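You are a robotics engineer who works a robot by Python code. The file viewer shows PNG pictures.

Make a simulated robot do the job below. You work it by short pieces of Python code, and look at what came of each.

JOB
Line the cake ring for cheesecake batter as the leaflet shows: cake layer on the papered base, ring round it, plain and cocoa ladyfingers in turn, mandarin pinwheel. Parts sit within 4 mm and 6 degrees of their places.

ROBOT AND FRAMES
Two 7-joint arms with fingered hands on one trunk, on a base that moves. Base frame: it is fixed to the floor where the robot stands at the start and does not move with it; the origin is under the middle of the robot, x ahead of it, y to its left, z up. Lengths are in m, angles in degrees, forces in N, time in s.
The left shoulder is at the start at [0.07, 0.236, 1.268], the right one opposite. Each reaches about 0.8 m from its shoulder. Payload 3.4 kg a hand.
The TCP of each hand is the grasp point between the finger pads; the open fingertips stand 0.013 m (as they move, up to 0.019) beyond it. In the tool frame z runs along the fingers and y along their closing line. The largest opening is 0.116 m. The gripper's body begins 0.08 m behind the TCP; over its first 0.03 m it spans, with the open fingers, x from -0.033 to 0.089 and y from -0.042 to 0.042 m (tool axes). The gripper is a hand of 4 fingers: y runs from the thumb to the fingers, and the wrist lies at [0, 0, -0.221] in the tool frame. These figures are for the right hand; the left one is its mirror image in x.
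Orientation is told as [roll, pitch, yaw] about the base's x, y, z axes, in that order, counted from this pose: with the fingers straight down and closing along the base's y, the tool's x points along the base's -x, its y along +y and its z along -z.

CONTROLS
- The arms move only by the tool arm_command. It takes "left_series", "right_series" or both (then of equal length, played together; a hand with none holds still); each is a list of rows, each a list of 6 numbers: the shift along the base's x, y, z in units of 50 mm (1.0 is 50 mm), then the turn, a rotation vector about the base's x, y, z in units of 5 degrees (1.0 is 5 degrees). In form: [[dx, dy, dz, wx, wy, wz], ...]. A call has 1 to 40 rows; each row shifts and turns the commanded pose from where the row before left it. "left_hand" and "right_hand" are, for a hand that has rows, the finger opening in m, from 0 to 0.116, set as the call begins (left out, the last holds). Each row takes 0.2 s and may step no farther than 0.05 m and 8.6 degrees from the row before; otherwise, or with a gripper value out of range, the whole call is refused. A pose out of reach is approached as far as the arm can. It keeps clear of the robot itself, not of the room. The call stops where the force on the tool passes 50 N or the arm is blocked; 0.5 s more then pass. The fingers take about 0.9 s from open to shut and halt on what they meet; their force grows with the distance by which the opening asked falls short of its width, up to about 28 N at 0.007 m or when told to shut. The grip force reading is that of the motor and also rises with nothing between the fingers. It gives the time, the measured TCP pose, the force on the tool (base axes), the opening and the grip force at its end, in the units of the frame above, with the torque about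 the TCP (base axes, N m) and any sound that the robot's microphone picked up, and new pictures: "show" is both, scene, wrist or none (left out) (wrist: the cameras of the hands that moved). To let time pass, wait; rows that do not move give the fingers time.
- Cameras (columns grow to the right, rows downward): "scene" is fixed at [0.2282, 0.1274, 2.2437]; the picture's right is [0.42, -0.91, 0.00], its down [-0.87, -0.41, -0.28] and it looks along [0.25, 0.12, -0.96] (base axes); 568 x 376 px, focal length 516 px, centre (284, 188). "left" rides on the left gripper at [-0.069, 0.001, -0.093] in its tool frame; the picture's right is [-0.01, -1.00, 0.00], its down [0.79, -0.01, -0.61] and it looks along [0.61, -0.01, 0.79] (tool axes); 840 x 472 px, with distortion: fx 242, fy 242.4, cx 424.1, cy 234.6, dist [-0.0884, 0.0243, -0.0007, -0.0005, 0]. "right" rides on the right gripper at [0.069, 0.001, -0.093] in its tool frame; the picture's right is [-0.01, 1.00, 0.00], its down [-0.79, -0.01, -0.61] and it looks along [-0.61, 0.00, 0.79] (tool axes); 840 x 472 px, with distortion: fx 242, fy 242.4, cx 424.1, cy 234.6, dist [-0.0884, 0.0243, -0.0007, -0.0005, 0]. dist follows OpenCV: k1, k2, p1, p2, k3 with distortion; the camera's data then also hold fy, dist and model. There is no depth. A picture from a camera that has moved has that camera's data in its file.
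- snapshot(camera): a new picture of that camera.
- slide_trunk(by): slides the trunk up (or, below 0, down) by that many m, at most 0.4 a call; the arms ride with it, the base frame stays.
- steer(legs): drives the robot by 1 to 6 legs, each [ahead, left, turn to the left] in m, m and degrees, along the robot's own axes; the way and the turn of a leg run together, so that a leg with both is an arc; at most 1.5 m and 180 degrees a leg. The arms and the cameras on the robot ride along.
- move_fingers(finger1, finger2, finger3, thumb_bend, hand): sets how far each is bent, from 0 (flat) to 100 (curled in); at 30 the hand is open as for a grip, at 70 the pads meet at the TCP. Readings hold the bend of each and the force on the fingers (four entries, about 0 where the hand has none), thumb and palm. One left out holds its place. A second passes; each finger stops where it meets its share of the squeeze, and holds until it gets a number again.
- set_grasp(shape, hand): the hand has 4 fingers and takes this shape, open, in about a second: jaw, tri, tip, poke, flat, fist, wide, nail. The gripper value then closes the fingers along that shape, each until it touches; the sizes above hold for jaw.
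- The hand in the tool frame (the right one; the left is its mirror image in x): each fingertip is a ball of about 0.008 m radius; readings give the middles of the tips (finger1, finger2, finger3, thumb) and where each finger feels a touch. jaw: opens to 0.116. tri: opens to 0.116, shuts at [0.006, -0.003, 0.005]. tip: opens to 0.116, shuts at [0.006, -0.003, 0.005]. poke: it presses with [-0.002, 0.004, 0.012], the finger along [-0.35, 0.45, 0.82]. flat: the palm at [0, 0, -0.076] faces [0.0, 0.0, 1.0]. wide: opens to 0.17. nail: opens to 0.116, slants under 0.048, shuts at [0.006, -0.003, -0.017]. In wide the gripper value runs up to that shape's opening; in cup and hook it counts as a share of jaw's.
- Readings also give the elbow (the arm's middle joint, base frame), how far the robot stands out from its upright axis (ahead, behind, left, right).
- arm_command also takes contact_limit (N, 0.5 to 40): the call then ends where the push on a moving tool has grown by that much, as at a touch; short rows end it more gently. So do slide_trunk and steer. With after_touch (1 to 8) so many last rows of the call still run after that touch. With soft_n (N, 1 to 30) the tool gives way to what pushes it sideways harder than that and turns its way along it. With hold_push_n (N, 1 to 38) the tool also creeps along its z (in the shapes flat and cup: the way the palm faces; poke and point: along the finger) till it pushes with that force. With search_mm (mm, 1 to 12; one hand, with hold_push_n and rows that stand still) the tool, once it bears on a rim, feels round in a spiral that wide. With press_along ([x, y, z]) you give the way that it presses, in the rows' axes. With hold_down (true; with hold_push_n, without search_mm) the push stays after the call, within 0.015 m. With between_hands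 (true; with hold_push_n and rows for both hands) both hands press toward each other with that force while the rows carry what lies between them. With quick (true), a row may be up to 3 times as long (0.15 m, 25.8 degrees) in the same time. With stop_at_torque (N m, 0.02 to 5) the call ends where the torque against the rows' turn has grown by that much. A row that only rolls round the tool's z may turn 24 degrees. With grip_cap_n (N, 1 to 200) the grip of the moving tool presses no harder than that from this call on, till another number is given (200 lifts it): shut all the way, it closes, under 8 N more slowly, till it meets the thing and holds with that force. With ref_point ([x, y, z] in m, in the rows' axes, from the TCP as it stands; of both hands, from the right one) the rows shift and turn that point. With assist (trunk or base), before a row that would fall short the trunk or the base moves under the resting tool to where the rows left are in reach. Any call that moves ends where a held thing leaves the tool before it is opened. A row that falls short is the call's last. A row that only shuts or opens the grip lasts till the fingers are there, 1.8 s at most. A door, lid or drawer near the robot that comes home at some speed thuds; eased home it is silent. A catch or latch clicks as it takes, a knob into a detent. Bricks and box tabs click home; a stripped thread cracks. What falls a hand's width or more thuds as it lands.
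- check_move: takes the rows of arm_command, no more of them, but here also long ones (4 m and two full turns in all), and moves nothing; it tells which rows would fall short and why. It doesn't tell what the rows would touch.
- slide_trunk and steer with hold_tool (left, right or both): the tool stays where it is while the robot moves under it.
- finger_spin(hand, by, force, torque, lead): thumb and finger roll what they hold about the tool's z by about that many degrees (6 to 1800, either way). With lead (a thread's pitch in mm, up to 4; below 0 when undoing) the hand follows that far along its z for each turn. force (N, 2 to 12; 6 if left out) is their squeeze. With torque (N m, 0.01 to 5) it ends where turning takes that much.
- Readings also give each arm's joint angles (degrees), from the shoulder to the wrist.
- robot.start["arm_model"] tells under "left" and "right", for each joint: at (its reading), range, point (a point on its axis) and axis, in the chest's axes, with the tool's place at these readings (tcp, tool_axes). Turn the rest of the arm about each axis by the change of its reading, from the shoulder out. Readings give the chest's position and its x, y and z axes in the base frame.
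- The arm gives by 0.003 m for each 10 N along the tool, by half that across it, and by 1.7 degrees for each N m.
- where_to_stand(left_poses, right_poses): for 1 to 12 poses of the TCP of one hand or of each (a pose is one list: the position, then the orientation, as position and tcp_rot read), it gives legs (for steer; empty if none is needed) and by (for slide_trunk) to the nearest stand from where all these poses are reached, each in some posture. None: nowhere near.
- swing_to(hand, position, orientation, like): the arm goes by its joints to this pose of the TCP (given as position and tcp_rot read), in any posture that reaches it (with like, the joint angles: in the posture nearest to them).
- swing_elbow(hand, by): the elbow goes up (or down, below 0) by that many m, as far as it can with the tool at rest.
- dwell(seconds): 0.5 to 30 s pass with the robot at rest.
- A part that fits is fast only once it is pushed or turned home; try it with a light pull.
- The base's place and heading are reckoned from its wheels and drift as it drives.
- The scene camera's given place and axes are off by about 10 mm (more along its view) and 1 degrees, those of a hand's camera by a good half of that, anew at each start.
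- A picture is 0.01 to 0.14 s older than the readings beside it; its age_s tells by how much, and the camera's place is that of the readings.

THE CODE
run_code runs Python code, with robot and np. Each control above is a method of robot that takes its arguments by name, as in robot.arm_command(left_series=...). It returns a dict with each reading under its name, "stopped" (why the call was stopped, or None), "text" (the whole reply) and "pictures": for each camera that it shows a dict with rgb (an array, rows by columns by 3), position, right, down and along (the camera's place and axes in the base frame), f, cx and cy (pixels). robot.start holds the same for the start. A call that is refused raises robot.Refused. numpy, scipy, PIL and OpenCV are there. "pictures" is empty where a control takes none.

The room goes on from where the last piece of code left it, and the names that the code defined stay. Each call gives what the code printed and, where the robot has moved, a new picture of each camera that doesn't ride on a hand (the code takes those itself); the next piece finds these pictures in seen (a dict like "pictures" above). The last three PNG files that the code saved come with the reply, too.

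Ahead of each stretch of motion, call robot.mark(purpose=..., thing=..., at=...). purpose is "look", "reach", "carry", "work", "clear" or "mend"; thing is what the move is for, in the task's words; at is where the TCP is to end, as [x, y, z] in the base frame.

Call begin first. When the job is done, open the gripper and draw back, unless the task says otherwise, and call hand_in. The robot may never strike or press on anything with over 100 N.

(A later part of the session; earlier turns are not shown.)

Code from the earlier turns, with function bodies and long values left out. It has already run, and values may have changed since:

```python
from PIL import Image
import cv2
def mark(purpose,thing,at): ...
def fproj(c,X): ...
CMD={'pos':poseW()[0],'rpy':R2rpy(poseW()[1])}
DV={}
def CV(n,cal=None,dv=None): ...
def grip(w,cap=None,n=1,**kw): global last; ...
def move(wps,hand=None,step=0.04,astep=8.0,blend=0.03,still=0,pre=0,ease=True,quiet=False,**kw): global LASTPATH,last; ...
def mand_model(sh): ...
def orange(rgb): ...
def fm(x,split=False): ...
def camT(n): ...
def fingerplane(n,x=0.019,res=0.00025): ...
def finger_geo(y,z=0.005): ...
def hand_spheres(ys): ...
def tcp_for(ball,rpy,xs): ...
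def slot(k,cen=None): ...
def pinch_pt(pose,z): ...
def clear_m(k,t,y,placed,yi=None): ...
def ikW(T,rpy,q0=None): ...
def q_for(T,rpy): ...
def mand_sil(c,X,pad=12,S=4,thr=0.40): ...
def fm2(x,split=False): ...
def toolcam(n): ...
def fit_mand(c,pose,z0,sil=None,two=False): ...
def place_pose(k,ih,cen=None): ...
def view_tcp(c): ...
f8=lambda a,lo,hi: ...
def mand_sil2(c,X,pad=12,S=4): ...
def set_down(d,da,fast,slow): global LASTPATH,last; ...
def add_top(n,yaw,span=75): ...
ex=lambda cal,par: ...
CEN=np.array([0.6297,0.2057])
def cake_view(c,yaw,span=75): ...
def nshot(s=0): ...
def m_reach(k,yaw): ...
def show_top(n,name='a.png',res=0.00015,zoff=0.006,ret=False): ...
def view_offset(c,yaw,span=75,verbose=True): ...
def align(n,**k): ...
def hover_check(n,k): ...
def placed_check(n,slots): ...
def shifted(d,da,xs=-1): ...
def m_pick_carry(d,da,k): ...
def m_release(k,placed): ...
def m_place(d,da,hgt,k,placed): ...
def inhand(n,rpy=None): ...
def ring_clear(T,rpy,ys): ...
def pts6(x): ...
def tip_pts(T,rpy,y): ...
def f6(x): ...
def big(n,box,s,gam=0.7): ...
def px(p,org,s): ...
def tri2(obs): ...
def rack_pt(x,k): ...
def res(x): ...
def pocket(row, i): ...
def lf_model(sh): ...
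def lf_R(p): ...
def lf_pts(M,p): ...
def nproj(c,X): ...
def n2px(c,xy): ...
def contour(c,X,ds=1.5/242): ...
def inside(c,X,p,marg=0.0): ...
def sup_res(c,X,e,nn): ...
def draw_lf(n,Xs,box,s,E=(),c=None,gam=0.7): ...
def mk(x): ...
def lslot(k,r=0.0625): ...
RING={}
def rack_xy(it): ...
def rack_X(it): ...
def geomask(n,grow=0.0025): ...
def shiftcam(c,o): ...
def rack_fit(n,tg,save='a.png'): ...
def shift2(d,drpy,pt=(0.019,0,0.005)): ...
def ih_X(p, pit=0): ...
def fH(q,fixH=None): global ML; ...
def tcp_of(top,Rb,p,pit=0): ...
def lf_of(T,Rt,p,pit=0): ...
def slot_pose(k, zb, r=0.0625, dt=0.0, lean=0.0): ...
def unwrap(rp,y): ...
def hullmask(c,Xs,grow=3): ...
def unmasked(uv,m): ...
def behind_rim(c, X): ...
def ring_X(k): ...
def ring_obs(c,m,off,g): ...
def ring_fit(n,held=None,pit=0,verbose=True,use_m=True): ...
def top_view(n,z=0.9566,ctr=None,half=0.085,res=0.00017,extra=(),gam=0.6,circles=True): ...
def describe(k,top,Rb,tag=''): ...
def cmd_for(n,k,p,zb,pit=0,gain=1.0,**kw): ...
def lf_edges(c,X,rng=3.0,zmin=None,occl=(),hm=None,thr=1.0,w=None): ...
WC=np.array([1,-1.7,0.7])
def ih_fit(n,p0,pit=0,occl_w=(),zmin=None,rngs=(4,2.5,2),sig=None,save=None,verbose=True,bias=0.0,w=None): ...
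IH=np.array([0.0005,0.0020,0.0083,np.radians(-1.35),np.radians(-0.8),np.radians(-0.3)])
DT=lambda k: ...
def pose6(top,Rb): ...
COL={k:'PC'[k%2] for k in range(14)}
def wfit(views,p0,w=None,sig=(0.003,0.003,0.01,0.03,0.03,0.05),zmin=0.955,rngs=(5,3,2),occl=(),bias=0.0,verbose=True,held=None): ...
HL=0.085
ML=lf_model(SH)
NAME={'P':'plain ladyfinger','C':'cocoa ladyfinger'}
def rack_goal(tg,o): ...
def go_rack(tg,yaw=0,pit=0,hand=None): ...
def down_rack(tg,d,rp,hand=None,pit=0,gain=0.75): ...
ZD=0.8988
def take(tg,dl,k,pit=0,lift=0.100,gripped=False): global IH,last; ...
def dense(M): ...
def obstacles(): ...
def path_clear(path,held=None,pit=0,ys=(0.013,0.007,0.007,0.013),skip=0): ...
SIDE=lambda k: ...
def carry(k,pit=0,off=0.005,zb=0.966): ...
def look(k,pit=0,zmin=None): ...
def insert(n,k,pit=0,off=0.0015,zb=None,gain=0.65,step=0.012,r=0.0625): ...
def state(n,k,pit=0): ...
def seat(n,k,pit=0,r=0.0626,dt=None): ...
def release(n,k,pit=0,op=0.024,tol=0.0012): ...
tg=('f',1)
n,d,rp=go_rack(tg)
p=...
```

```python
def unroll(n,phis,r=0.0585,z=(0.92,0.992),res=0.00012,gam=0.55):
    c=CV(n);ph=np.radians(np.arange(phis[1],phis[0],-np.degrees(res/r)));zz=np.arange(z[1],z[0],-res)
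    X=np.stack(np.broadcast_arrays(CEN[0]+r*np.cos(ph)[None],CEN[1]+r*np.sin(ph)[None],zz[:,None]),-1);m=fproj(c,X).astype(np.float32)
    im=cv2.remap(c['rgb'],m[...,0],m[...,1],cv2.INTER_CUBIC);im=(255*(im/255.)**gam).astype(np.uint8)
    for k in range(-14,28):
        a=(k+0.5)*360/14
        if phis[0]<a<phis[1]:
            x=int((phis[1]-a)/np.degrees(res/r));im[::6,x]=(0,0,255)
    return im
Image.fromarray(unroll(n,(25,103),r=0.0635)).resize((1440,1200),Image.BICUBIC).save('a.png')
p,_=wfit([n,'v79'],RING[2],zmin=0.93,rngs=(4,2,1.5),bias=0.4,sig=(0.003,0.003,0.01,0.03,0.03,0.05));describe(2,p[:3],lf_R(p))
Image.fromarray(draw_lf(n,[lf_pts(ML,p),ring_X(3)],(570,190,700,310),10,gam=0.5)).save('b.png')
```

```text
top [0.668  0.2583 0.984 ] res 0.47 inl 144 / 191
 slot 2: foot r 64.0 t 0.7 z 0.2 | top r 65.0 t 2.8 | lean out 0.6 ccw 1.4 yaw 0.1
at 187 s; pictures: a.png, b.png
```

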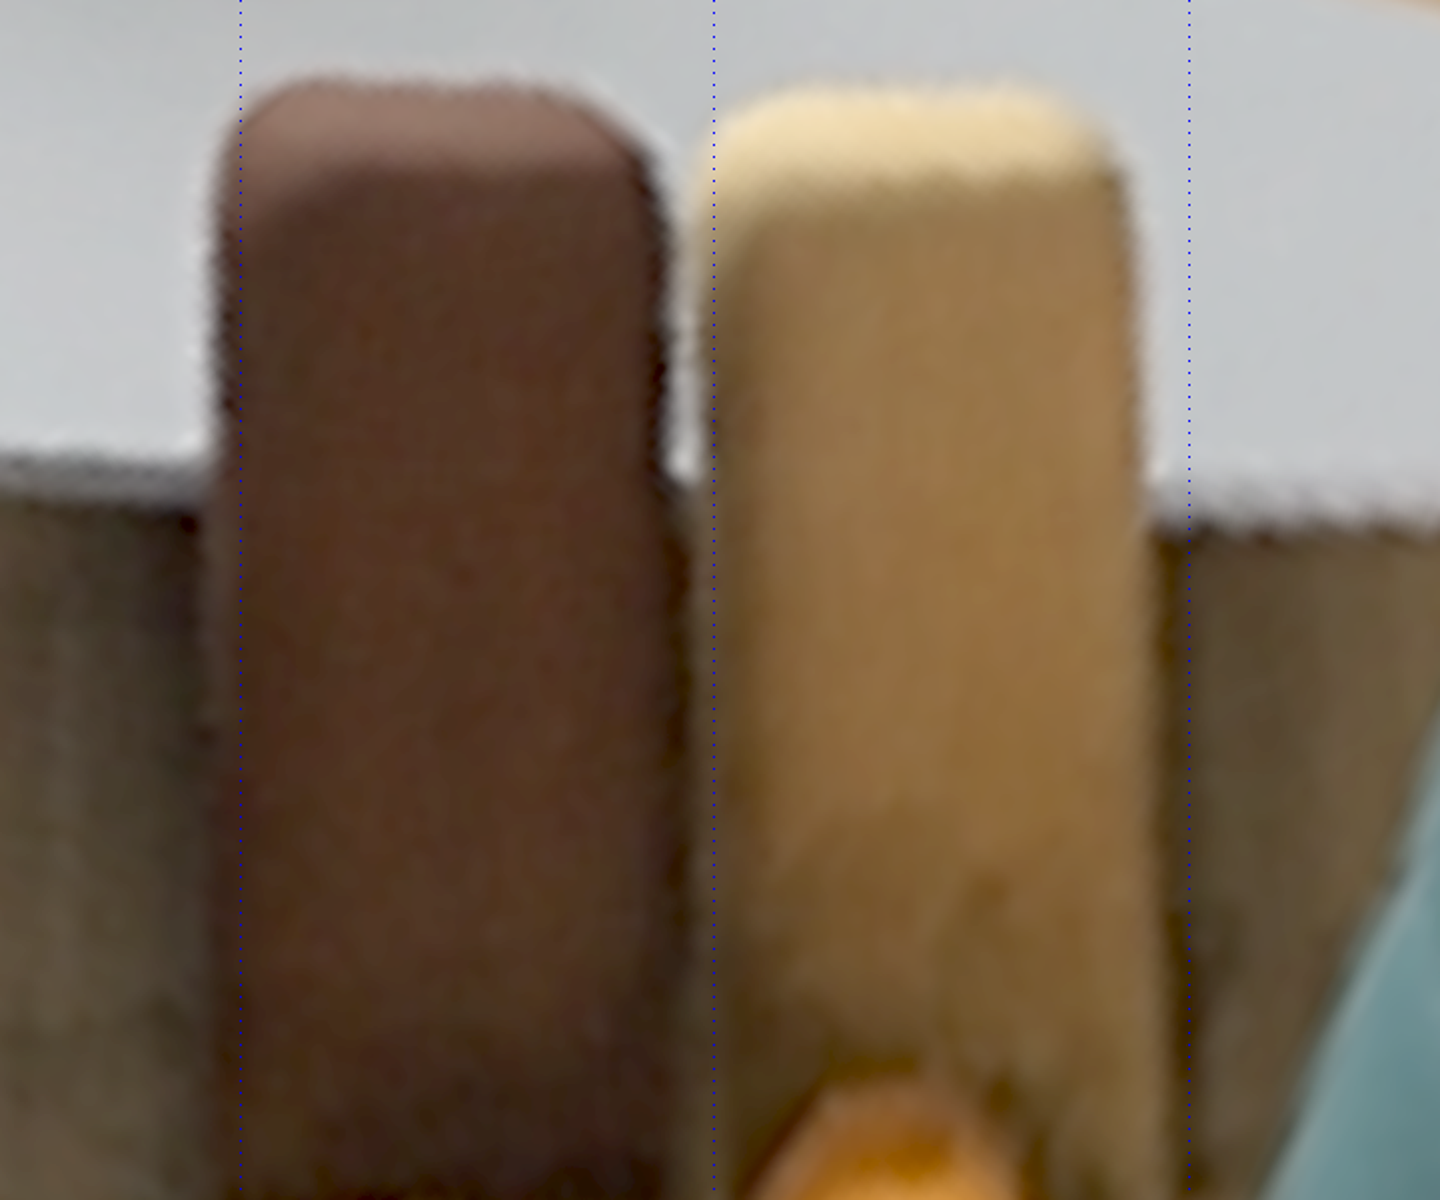

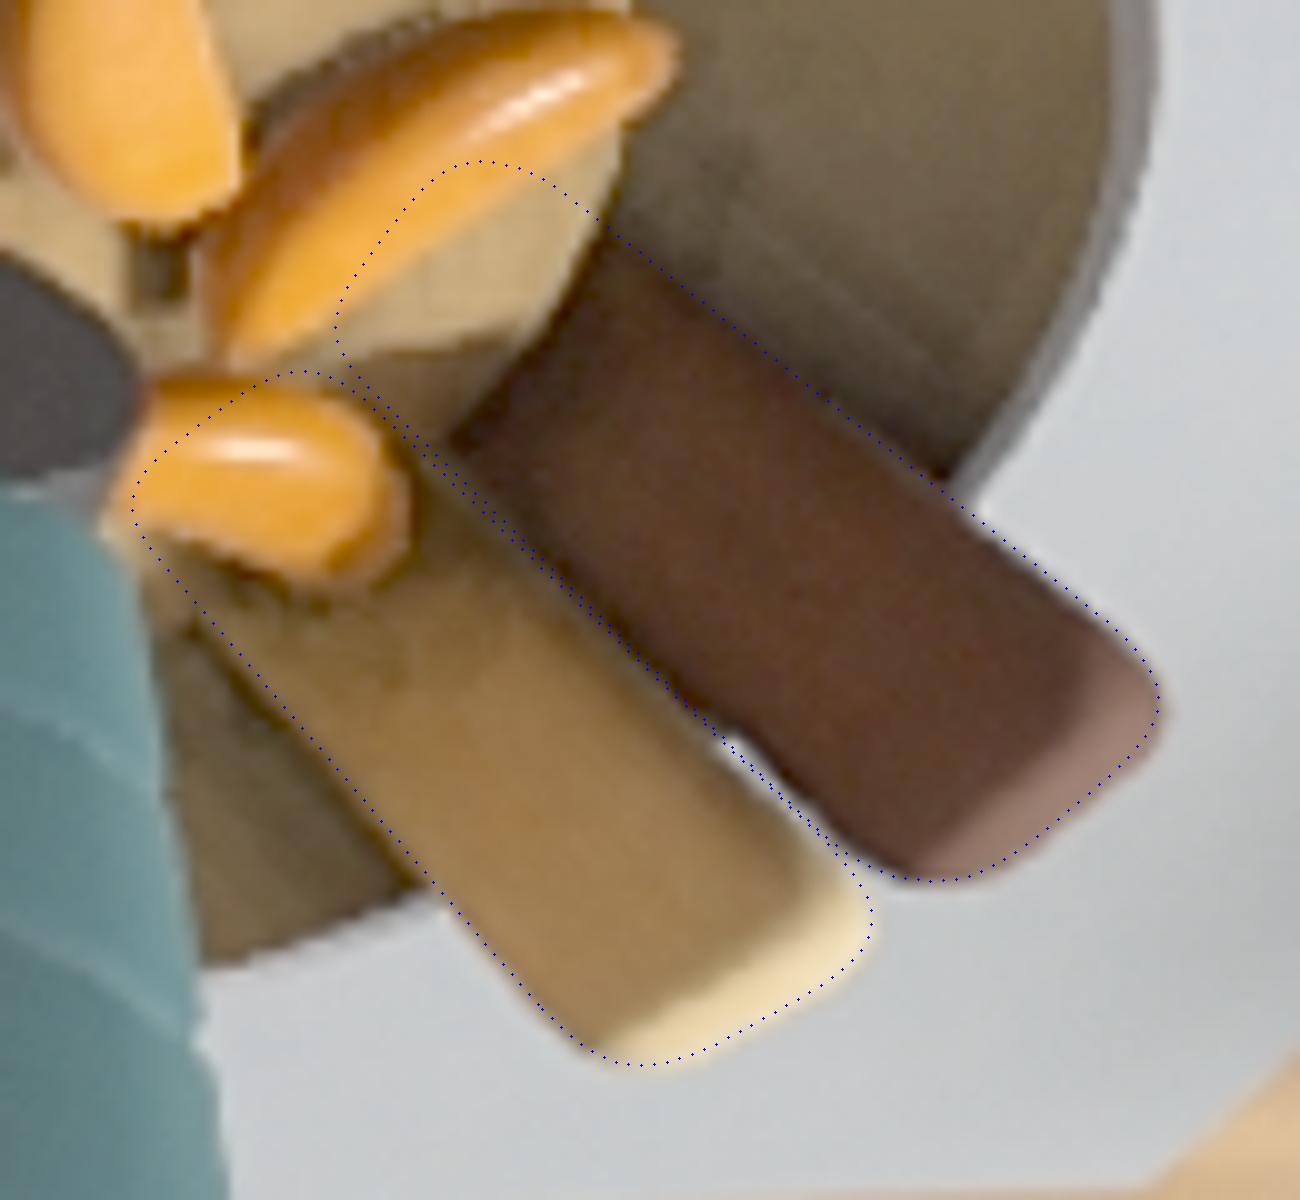

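```python
RING[2]=p.copy()
n,dl,rp=down_rack(tg,d,rp,hand=0.019)
n=take(tg,dl,1)
n=carry(1)
```

```text
rows 4 err mm [ 0.1 -1.6  1.8]
t 188.5 stop None | pos [0.5815 0.0613 0.9757] rpy [ 0.2 -0.2  0. ] F [0.1 0.2 0.9] T [-0.01  0.   -0.01] gap 0.018 gf 0.0 [0.0, 0.0, 0.0, 0.1, 0.0, 0.1] q [ 90.  93. -92. 131.  89. -89. -52.]
v81 cam off [-0.3  0.2  0.6] res 0.18 [(('f', 1), 72), (('f', 2), 40), (('f', 3), 67), (('f', 4), 131), (('b', 4), 58)] target off [-0.5  0. ] | to go mm [-1.6  0.5  1. ] rpy [ 0.1 -0.1 -0. ]
biscuit from pinch (along, across, up) mm [-1.6  0.5  1. ]
t 189.8 stop None | pos [0.5815 0.0614 0.9757] rpy [ 0.2 -0.2  0. ] F [ 0.5 -1.2 -1.1] T [0.01 0.02 0.  ] gap 0.0037 gf 1.9 [3.1, 0.0, 0.1, 0.1, 3.0, 0.1] q [ 90.  93. -92. 131.  89. -89. -52.]
    right_touch: [[0.0187, 0.0081, 0.0048], -, -, [0.0186, -0.0036, 0.0049]]
tips [[0.0192, 0.014, 0.0048], [-0.0181, 0.0064, 0.0034], [-0.0191, -0.0067, 0.0041], [0.0183, -0.0102, 0.0047]]
rows 5 err mm [1.4 0.  1.4]
t 191.3 stop None | pos [0.5828 0.0628 1.0753] rpy [ 0.2 -0.2  0. ] F [0.7 0.3 0.6] T [ 0.02 -0.01  0.  ] gap 0.0035 gf 2.1 [3.1, 0.1, 0.0, 0.0, 3.0, 0.0] q [  98.   90.  -79.  127.  102. -105.  -51.]
    right_touch: [[0.019, 0.0074, 0.0051], -, -, [0.0182, -0.0036, 0.0053]]
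[[0.0192, 0.014, 0.0048], [-0.0181, 0.0064, 0.0034], [-0.0191, -0.0067, 0.0041], [0.0183, -0.0102, 0.0047]]
v82 in hand mm [-1.7  1.7 10. ] deg [-1.1 -0.4 -1.1] bias 0.42 res 0.17 inl 89 / 92
clear mm: hand-biscuits 56.6 held-biscuits 8.8 held-ring 9.1
rows 9 err mm [-0.9 -0.9  0.5]
t 193.7 stop None | pos [0.6951 0.2087 1.0464] rpy [  0.6   0.2 -63.3] F [1.1 0.6 0.6] T [-0.02 -0.01  0.02] gap 0.0035 gf 2.3 [2.9, 0.0, 0.0, 0.1, 3.0, 0.0] q [ 99.  52. -90. 107.  97. -95.  28.]
    right_touch: [[0.0188, 0.0079, 0.0049], -, -, [0.0187, -0.004, 0.0049]]
v83 cam off [-0.8 -0.2  0. ] res 0.16 [(73, 0.1), (40, 0.0), (91, -0.0)]
v83 in hand mm [-1.6  1.8 10. ] deg [-0.9 -0.4 -1. ] bias 0.04 res 0.28 inl 77 / 94
held slot 1: foot r 61.2 t -5.7 z 68.0 | top r 62.0 t -5.4 | lean out 0.5 ccw 0.2 yaw -0.1
at 194 s; pictures: scene, a.png, b.png
```

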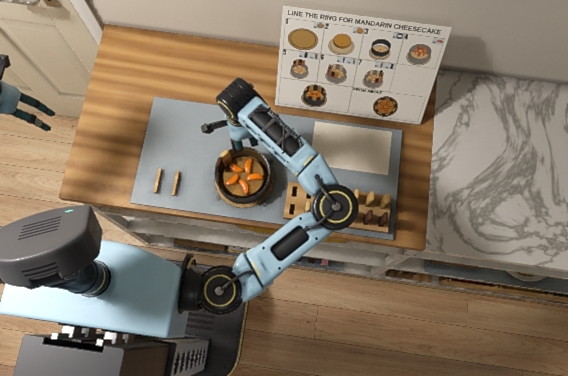

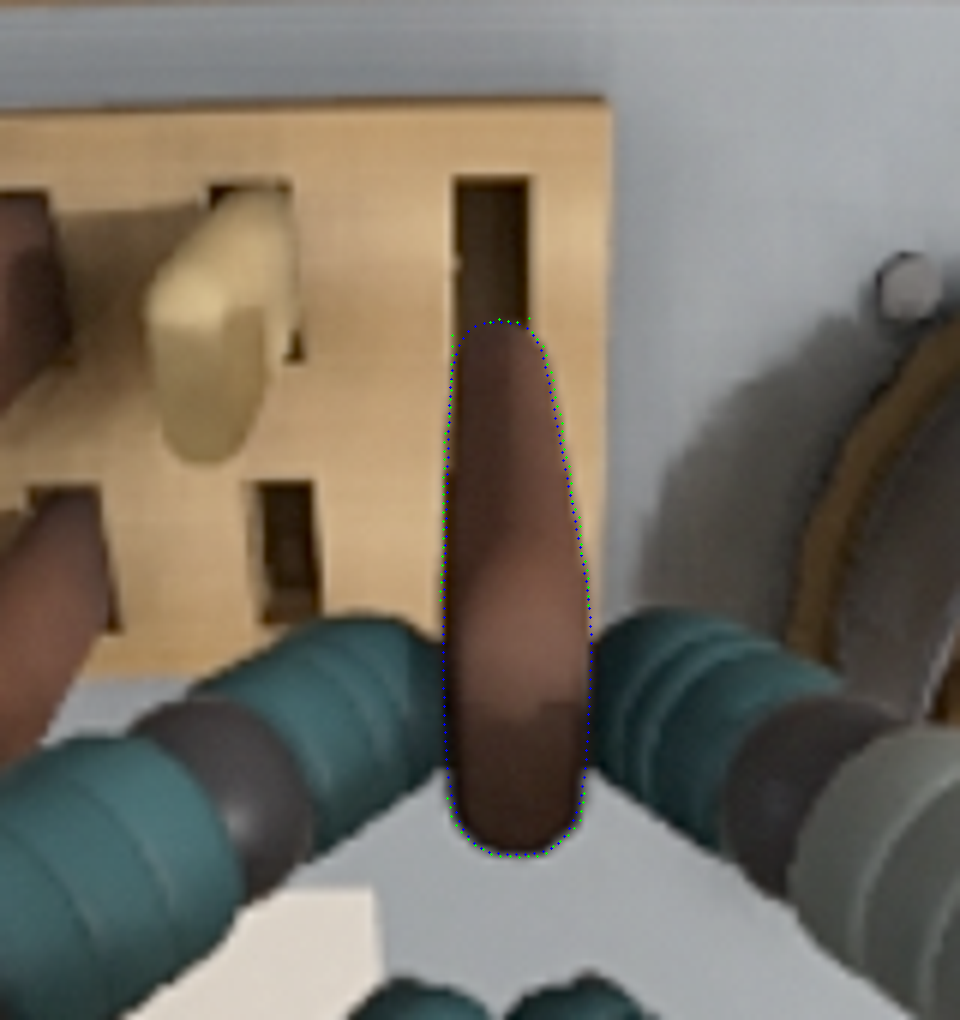

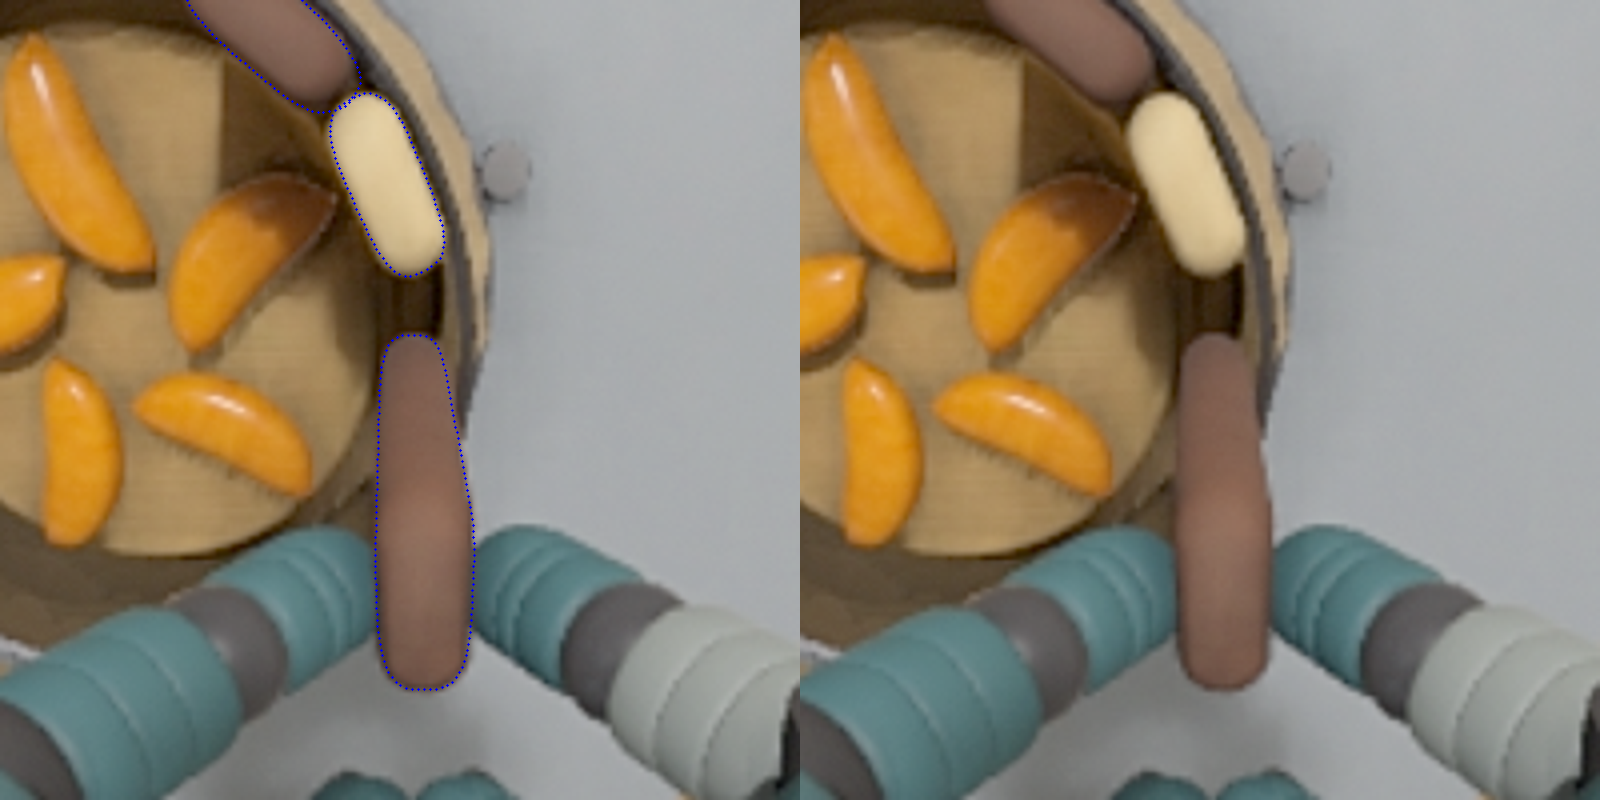

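```python
def seat(n,k,pit=0,r=0.0626,dt=None,zb=0.0002):
    dt=DT(k) if dt is None else dt
    T1,o1=cmd_for(n,k,IH,ZD+zb,pit,lean=0.3,dt=dt,r=r,gain=0.0);print('shift mm',((T1-CMD['pos'])*1000).round(1))
    move([([T1[0],T1[1],T1[2]+0.0025],o1),(T1,o1)],step=0.003,blend=0.001);return look(k,pit,zmin=0.94)
def unchanged(n,k,pit=0):
    p=ih_fit(n,IH,pit,occl_w=[ring_X(j) for j in RING if (j-k)%14 in ((1,2) if k<=3 else (12,13))],zmin=0.965,w=WC if COL[k]=='C' else None,rngs=(6,3,1.5),bias=0.0 if COL[k]=='C' else 0.5,sig=np.array([0.003,0.002,0.0002,0.01,0.01,0.03]),verbose=False)
    d=(p-IH)[:2];print('in-hand change mm',(d*1000).round(1));return np.abs(d).max()<0.0015
n=insert(n,1,off=0.001)
if unchanged(n,1):
    n=seat(n,1);n=release(n,1)
```

```text
shift mm [ -1.3   4.6 -64.1] [0.1 0.1 0.1]
rows 7 err mm [-1. -0.  1.]
t 195.6 stop None | pos [0.6936 0.2142 0.9828] rpy [  1.1   0.5 -63.3] F [ 0.3  0.2 -0.9] T [ 0.   -0.02  0.03] gap 0.0035 gf 1.9 [3.1, 0.0, 0.0, 0.1, 3.0, 0.0] q [ 92.  53. -92. 109.  90. -87.  29.]
    right_touch: [[0.0192, 0.0082, 0.0048], -, -, [0.0187, -0.0041, 0.0045]]
v84 cam off [-0.8 -0.3 -0.5] res 0.23 [(49, 0.1), (58, 0.1), (76, -0.0)]
v84 in hand mm [-1.8  1.9 10. ] deg [-1.  -0.4 -0.8] bias -0.01 res 0.24 inl 42 / 51
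held slot 1: foot r 62.7 t 0.8 z 5.6 | top r 62.8 t 0.6 | lean out 0.0 ccw -0.1 yaw -0.1
in-hand change mm [-0.2  0.2]
shift mm [-0.  -0.3 -5.4]
rows 3 err mm [-0.7 -0.2  1. ]
t 196.7 stop None | pos [0.6939 0.2137 0.9774] rpy [  1.2   0.5 -63.3] F [ 0.2 -0.1  1.7] T [0.04 0.05 0.02] gap 0.0035 gf 2.0 [3.5, 0.0, 0.0, 0.0, 3.4, 0.0] q [ 92.  53. -94. 109.  90. -86.  29.]
    right_touch: [[0.0193, 0.0081, 0.0048], -, -, [0.0173, -0.0036, 0.0039]]
v85 cam off [-0.6 -0.   0.7] res 0.2 [(49, 0.1), (51, 0.0), (74, -0.1)]
v85 in hand mm [-1.2  1.8 10. ] deg [-1.2 -0.3 -1.3] bias 0.01 res 0.23 inl 37 / 43
held slot 1: foot r 62.1 t 0.2 z -0.5 | top r 62.0 t 0.1 | lean out -0.0 ccw -0.1 yaw -0.1
t 197.7 stop None | pos [0.6938 0.2124 0.9772] rpy [  1.1   0.5 -63.3] F [ 0.5 -0.9  0.3] T [ 0.02 -0.02  0.  ] gap 0.0254 gf 0.0 [0.0, 0.1, 0.1, 0.0, 0.0, 0.0] q [ 92.  53. -94. 109.  90. -86.  29.]
tips [[0.0183, 0.0211, 0.0045], [-0.0194, 0.0191, 0.0041], [-0.0189, -0.019, 0.0039], [0.0179, -0.0209, 0.0047]]
v86 cam off [-0.4  0.   0.4] res 0.18 [(54, 0.0), (54, -0.0), (82, -0.1)]
top [0.6868 0.2327 0.9838] res 0.32 inl 63 / 76
stands slot 1: foot r 63.3 t -0.3 z -0.0 | top r 63.2 t -0.4 | lean out -0.1 ccw -0.1 yaw 0.7
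at 198 s; pictures: scene, b.png, c.png
```

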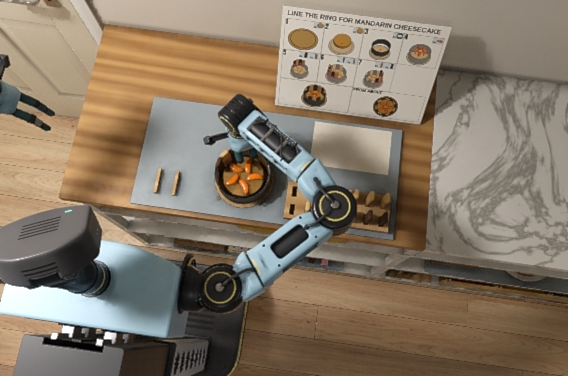

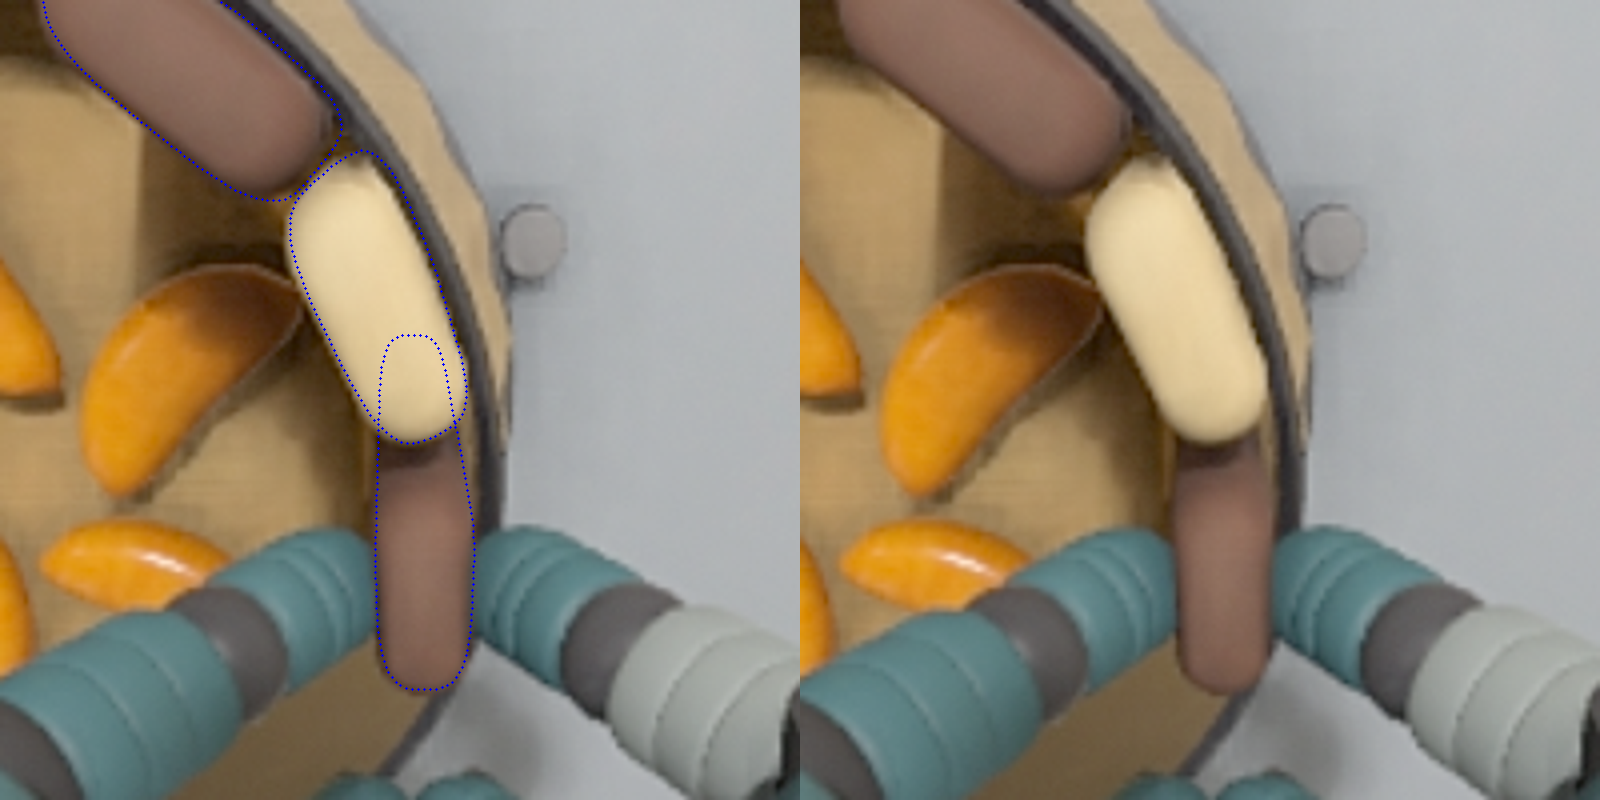

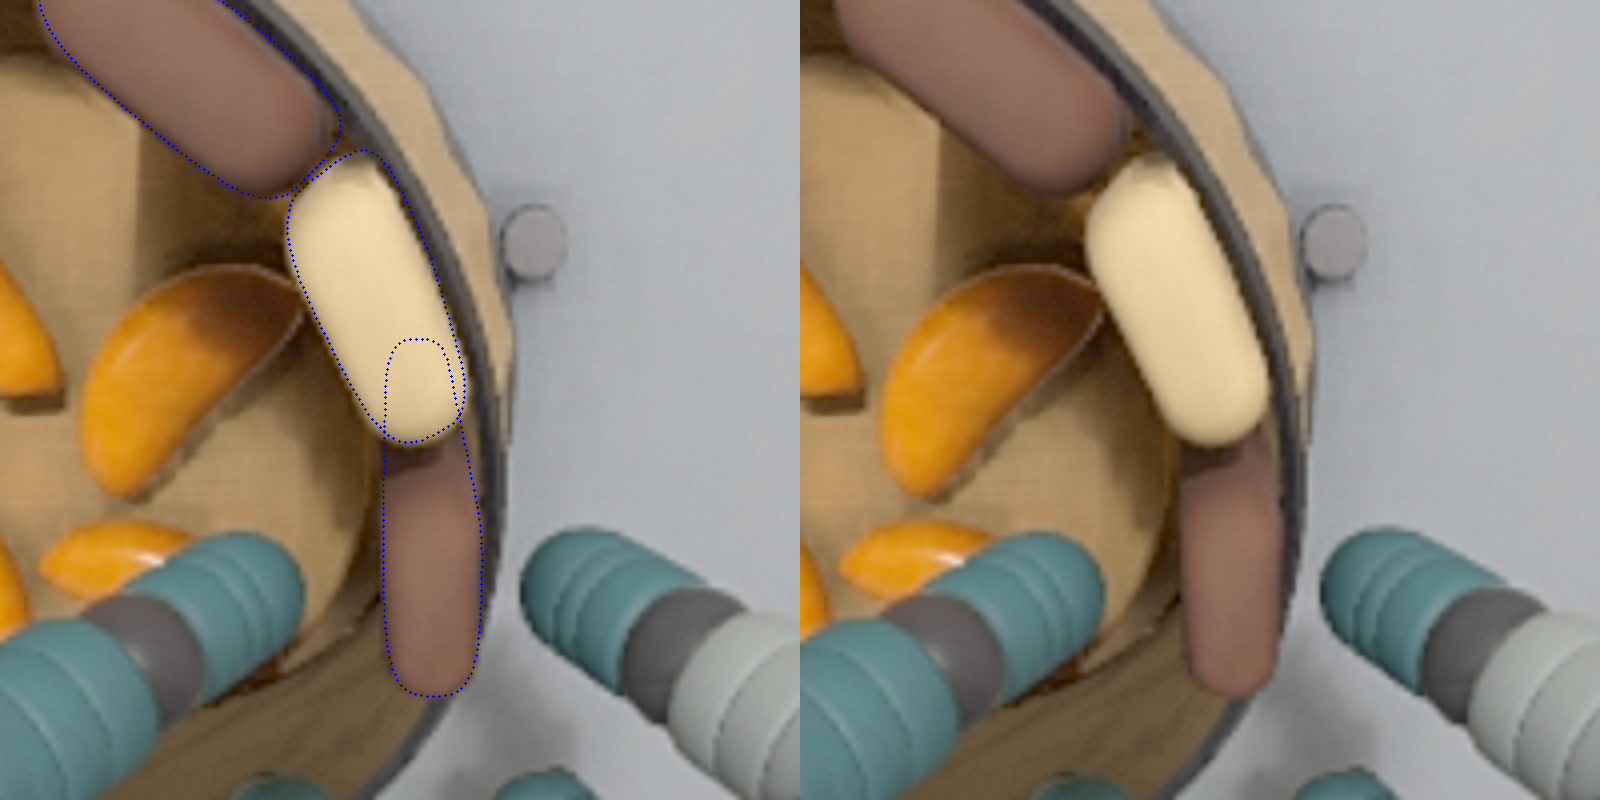

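```python
seat.__defaults__=(0,0.0626,None,0.0006)
tg=('f',2);n,d,rp=go_rack(tg)
n,dl,rp=down_rack(tg,d,rp,hand=0.019,gain=0.6)
n=take(tg,dl,0)
n=carry(0)
```

```text
rows 10 err mm [-2.8 -0.8  1. ]
t 200.5 stop None | pos [0.5768 0.0217 1.0051] rpy [ 0.5 -0.3 -0.2] F [-0.8  0.8 -0.3] T [-0.02  0.02 -0.02] gap 0.0251 gf 0.0 [0.0, 0.0, 0.0, 0.0, 0.0, 0.0] q [ 92.  99. -87. 127.  93. -94. -61.]
v87 cam off [-1.2 -0.1  0. ] res 0.2 [(('f', 2), 71), (('f', 3), 21), (('f', 4), 82), (('b', 3), 17), (('f', 5), 72)] target off [-0.1 -0. ] | to go mm [  3.5   1.  -29.4] rpy [ 0.4 -0.2 -0.2]
rows 4 err mm [-2.  -0.6  1.1]
t 201.8 stop None | pos [0.5796 0.0223 0.9751] rpy [-0.1 -0.2 -0.2] F [-0.2  0.3  0.4] T [-0.06 -0.01  0.02] gap 0.0204 gf 0.1 [0.0, 0.1, 0.0, 0.0, 0.0, 0.0] q [ 88.  98. -90. 127.  89. -88. -60.]
v88 cam off [-0.6  1.6  0.6] res 0.22 [(('f', 2), 88), (('f', 3), 21), (('f', 4), 75), (('f', 5), 101)] target off [-0.1  0. ] | to go mm [-0.2  0.4  2. ] rpy [-0.1 -0.2 -0.3]
biscuit from pinch (along, across, up) mm [-0.2  0.4  2. ]
t 203.0 stop None | pos [0.5798 0.0224 0.9751] rpy [-0.1 -0.2 -0.2] F [ 0.1 -0.2 -0.1] T [-0.01  0.02  0.  ] gap 0.005 gf 0.1 [0.5, 0.0, 0.0, 0.1, 0.4, 0.1] q [ 88.  98. -90. 127.  89. -88. -60.]
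    right_touch: [[0.0193, 0.0061, 0.0045], -, -, [0.0194, -0.0059, 0.0048]]
tips [[0.0188, 0.0143, 0.0044], [-0.0191, 0.0083, 0.0056], [-0.0193, -0.0061, 0.0055], [0.0173, -0.0131, 0.0051]]
t 203.5 stop None | pos [0.5798 0.0224 0.9751] rpy [-0.1 -0.2 -0.2] F [-0.3 -1.3 -0.1] T [ 0.01  0.01 -0.01] gap 0.0062 gf 1.9 [1.4, 0.0, 0.1, 0.0, 1.4, 0.0] q [ 88.  98. -90. 127.  89. -88. -60.]
    right_touch: [[0.0189, 0.0062, 0.0046], -, -, [0.0188, -0.0062, 0.0049]]
rows 5 err mm [-1.4 -1.8  1.1]
t 205.0 stop None | pos [0.5802 0.0211 1.0751] rpy [-0.1 -0.2 -0.2] F [1.  0.5 0.4] T [-0.    0.02 -0.02] gap 0.0062 gf 2.3 [1.4, 0.0, 0.0, 0.0, 1.4, 0.0] q [  95.   95.  -77.  124.  100. -105.  -59.]
    right_touch: [[0.0194, 0.006, 0.0042], -, -, [0.0187, -0.0061, 0.0041]]
[[0.02, 0.0128, 0.005], [-0.0193, 0.0071, 0.0055], [-0.0191, -0.005, 0.0044], [0.0178, -0.0128, 0.0032]]
v89 in hand mm [-0.3 -0.1 11. ] deg [-1.   0.   0.2] bias 0.68 res 0.29 inl 78 / 93
clear mm: hand-biscuits 53.8 held-biscuits 5.3 held-ring 9.0
rows 13 err mm [-1.5  0.9  0.5]
t 208.2 stop None | pos [0.691  0.1829 1.0455] rpy [  0.5  -0.1 -90.3] F [-0.4  0.4  0.3] T [ 0.01  0.02 -0.02] gap 0.0062 gf 1.9 [1.6, 0.0, 0.0, 0.0, 1.4, 0.1] q [ 93.  56. -82. 108.  94. -99.  53.]
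    right_touch: [[0.0187, 0.006, 0.0035], -, -, [0.0194, -0.0062, 0.0037]]
v90 cam off [-1.8 -1.6  0.5] res 0.23 [(65, 0.0), (46, -0.0), (82, -0.1)]
v90 in hand mm [-1.  -0.2 11. ] deg [-1.3 -0.5 -1.2] bias 0.5 res 0.24 inl 93 / 100
held slot 0: foot r 59.3 t -4.5 z 68.8 | top r 60.0 t -4.3 | lean out 0.4 ccw 0.1 yaw -0.2
at 208 s; pictures: scene, a.png, b.png
```

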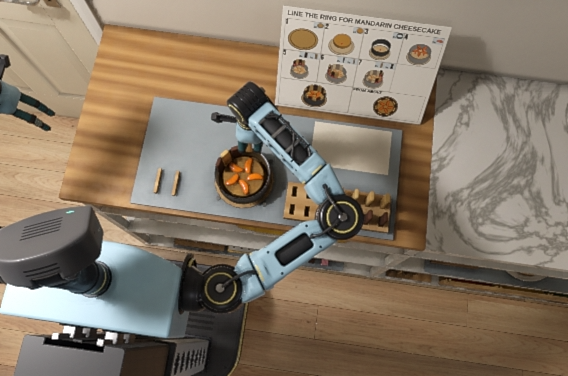

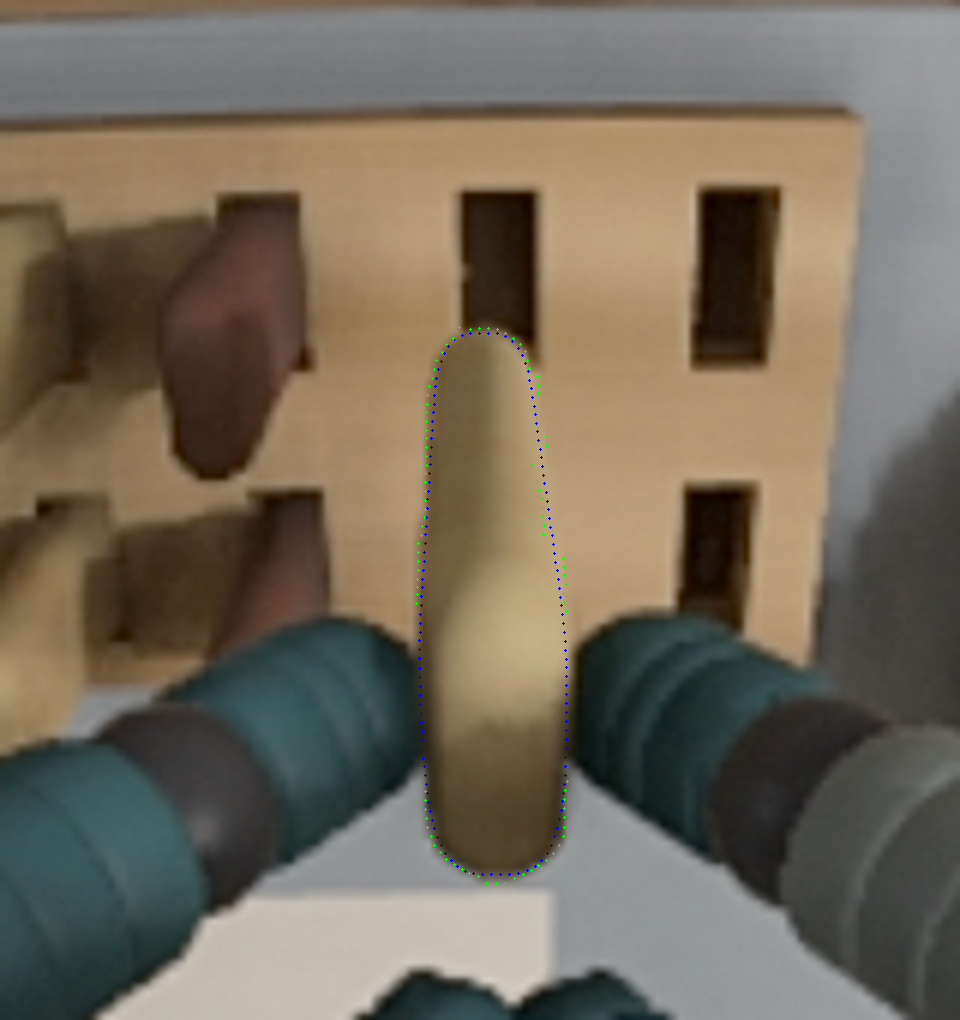

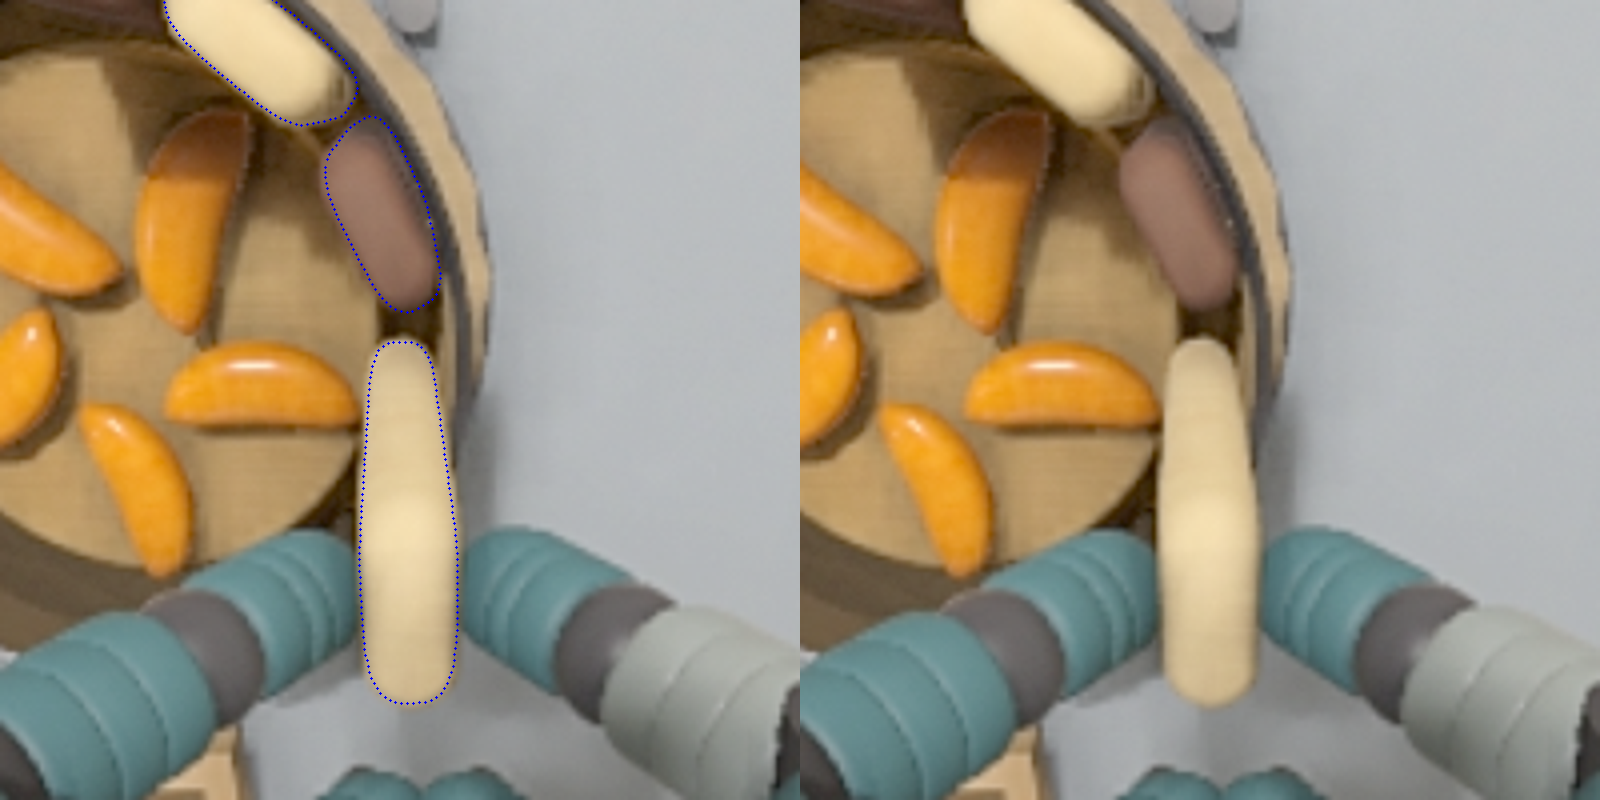

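```python
n=insert(n,0,off=0.0015,gain=0.7)
if unchanged(n,0):
    n=seat(n,0);n=release(n,0)
```

```text
shift mm [  2.2   3.5 -64.8] [0.1 0.1 0.1]
rows 7 err mm [-1.6  0.   1.7]
t 210.0 stop None | pos [0.6931 0.1855 0.9819] rpy [  0.8   0.  -90.4] F [ 0.3 -0.7 -0.8] T [ 0.02 -0.01  0.  ] gap 0.0062 gf 1.4 [1.4, 0.0, 0.0, 0.0, 1.5, 0.0] q [ 86.  57. -86. 109.  88. -91.  53.]
    right_touch: [[0.0187, 0.006, 0.0041], -, -, [0.019, -0.0062, 0.0046]]
v91 cam off [-0.7 -1.1  0.1] res 0.11 [(44, -0.0), (54, 0.1), (68, -0.0)]
v91 in hand mm [-0.5 -0.1 11. ] deg [-1.8  0.  -1.5] bias 0.49 res 0.16 inl 53 / 57
held slot 0: foot r 63.5 t -0.8 z 5.1 | top r 63.7 t -0.9 | lean out 0.2 ccw -0.0 yaw -0.1
in-hand change mm [-0.2  0. ]
shift mm [-0.9  1.4 -4.5]
rows 3 err mm [-1.1 -0.4  2.5]
t 210.9 stop None | pos [0.6927 0.1864 0.9782] rpy [  0.9  -0.  -90.3] F [ 0.   0.7 -0.7] T [-0.02 -0.02 -0.02] gap 0.0062 gf 1.6 [1.4, 0.0, 0.0, 0.0, 1.4, 0.0] q [ 86.  57. -86. 109.  87. -90.  53.]
    right_touch: [[0.0193, 0.0066, 0.004], -, -, [0.0188, -0.0064, 0.0043]]
v92 cam off [-1.  -0.2  0.2] res 0.12 [(42, 0.0), (52, -0.0), (68, -0.0)]
v92 in hand mm [-0.5 -0.1 11. ] deg [-1.8  0.  -1.7] bias 0.49 res 0.14 inl 41 / 45
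held slot 0: foot r 62.5 t -0.1 z -0.1 | top r 62.6 t -0.1 | lean out 0.1 ccw 0.0 yaw -0.2
t 212.0 stop None | pos [0.6926 0.1865 0.9781] rpy [  0.9   0.  -90.4] F [0.1 0.8 0.5] T [ 0.    0.   -0.02] gap 0.0247 gf 0.0 [0.0, 0.0, 0.0, 0.0, 0.0, 0.0] q [ 86.  57. -86. 109.  87. -90.  53.]
tips [[0.019, 0.0207, 0.0051], [-0.0187, 0.0207, 0.005], [-0.0188, -0.0202, 0.0051], [0.0177, -0.0196, 0.0043]]
v93 cam off [-0.9 -0.2  0.3] res 0.14 [(43, 0.1), (54, 0.0), (77, -0.0)]
top [0.692  0.206  0.9838] res 0.31 inl 74 / 77
stands slot 0: foot r 63.5 t 0.3 z -0.0 | top r 62.3 t 0.3 | lean out -0.8 ccw 0.0 yaw -0.5
at 212 s; pictures: scene, b.png, c.png
```

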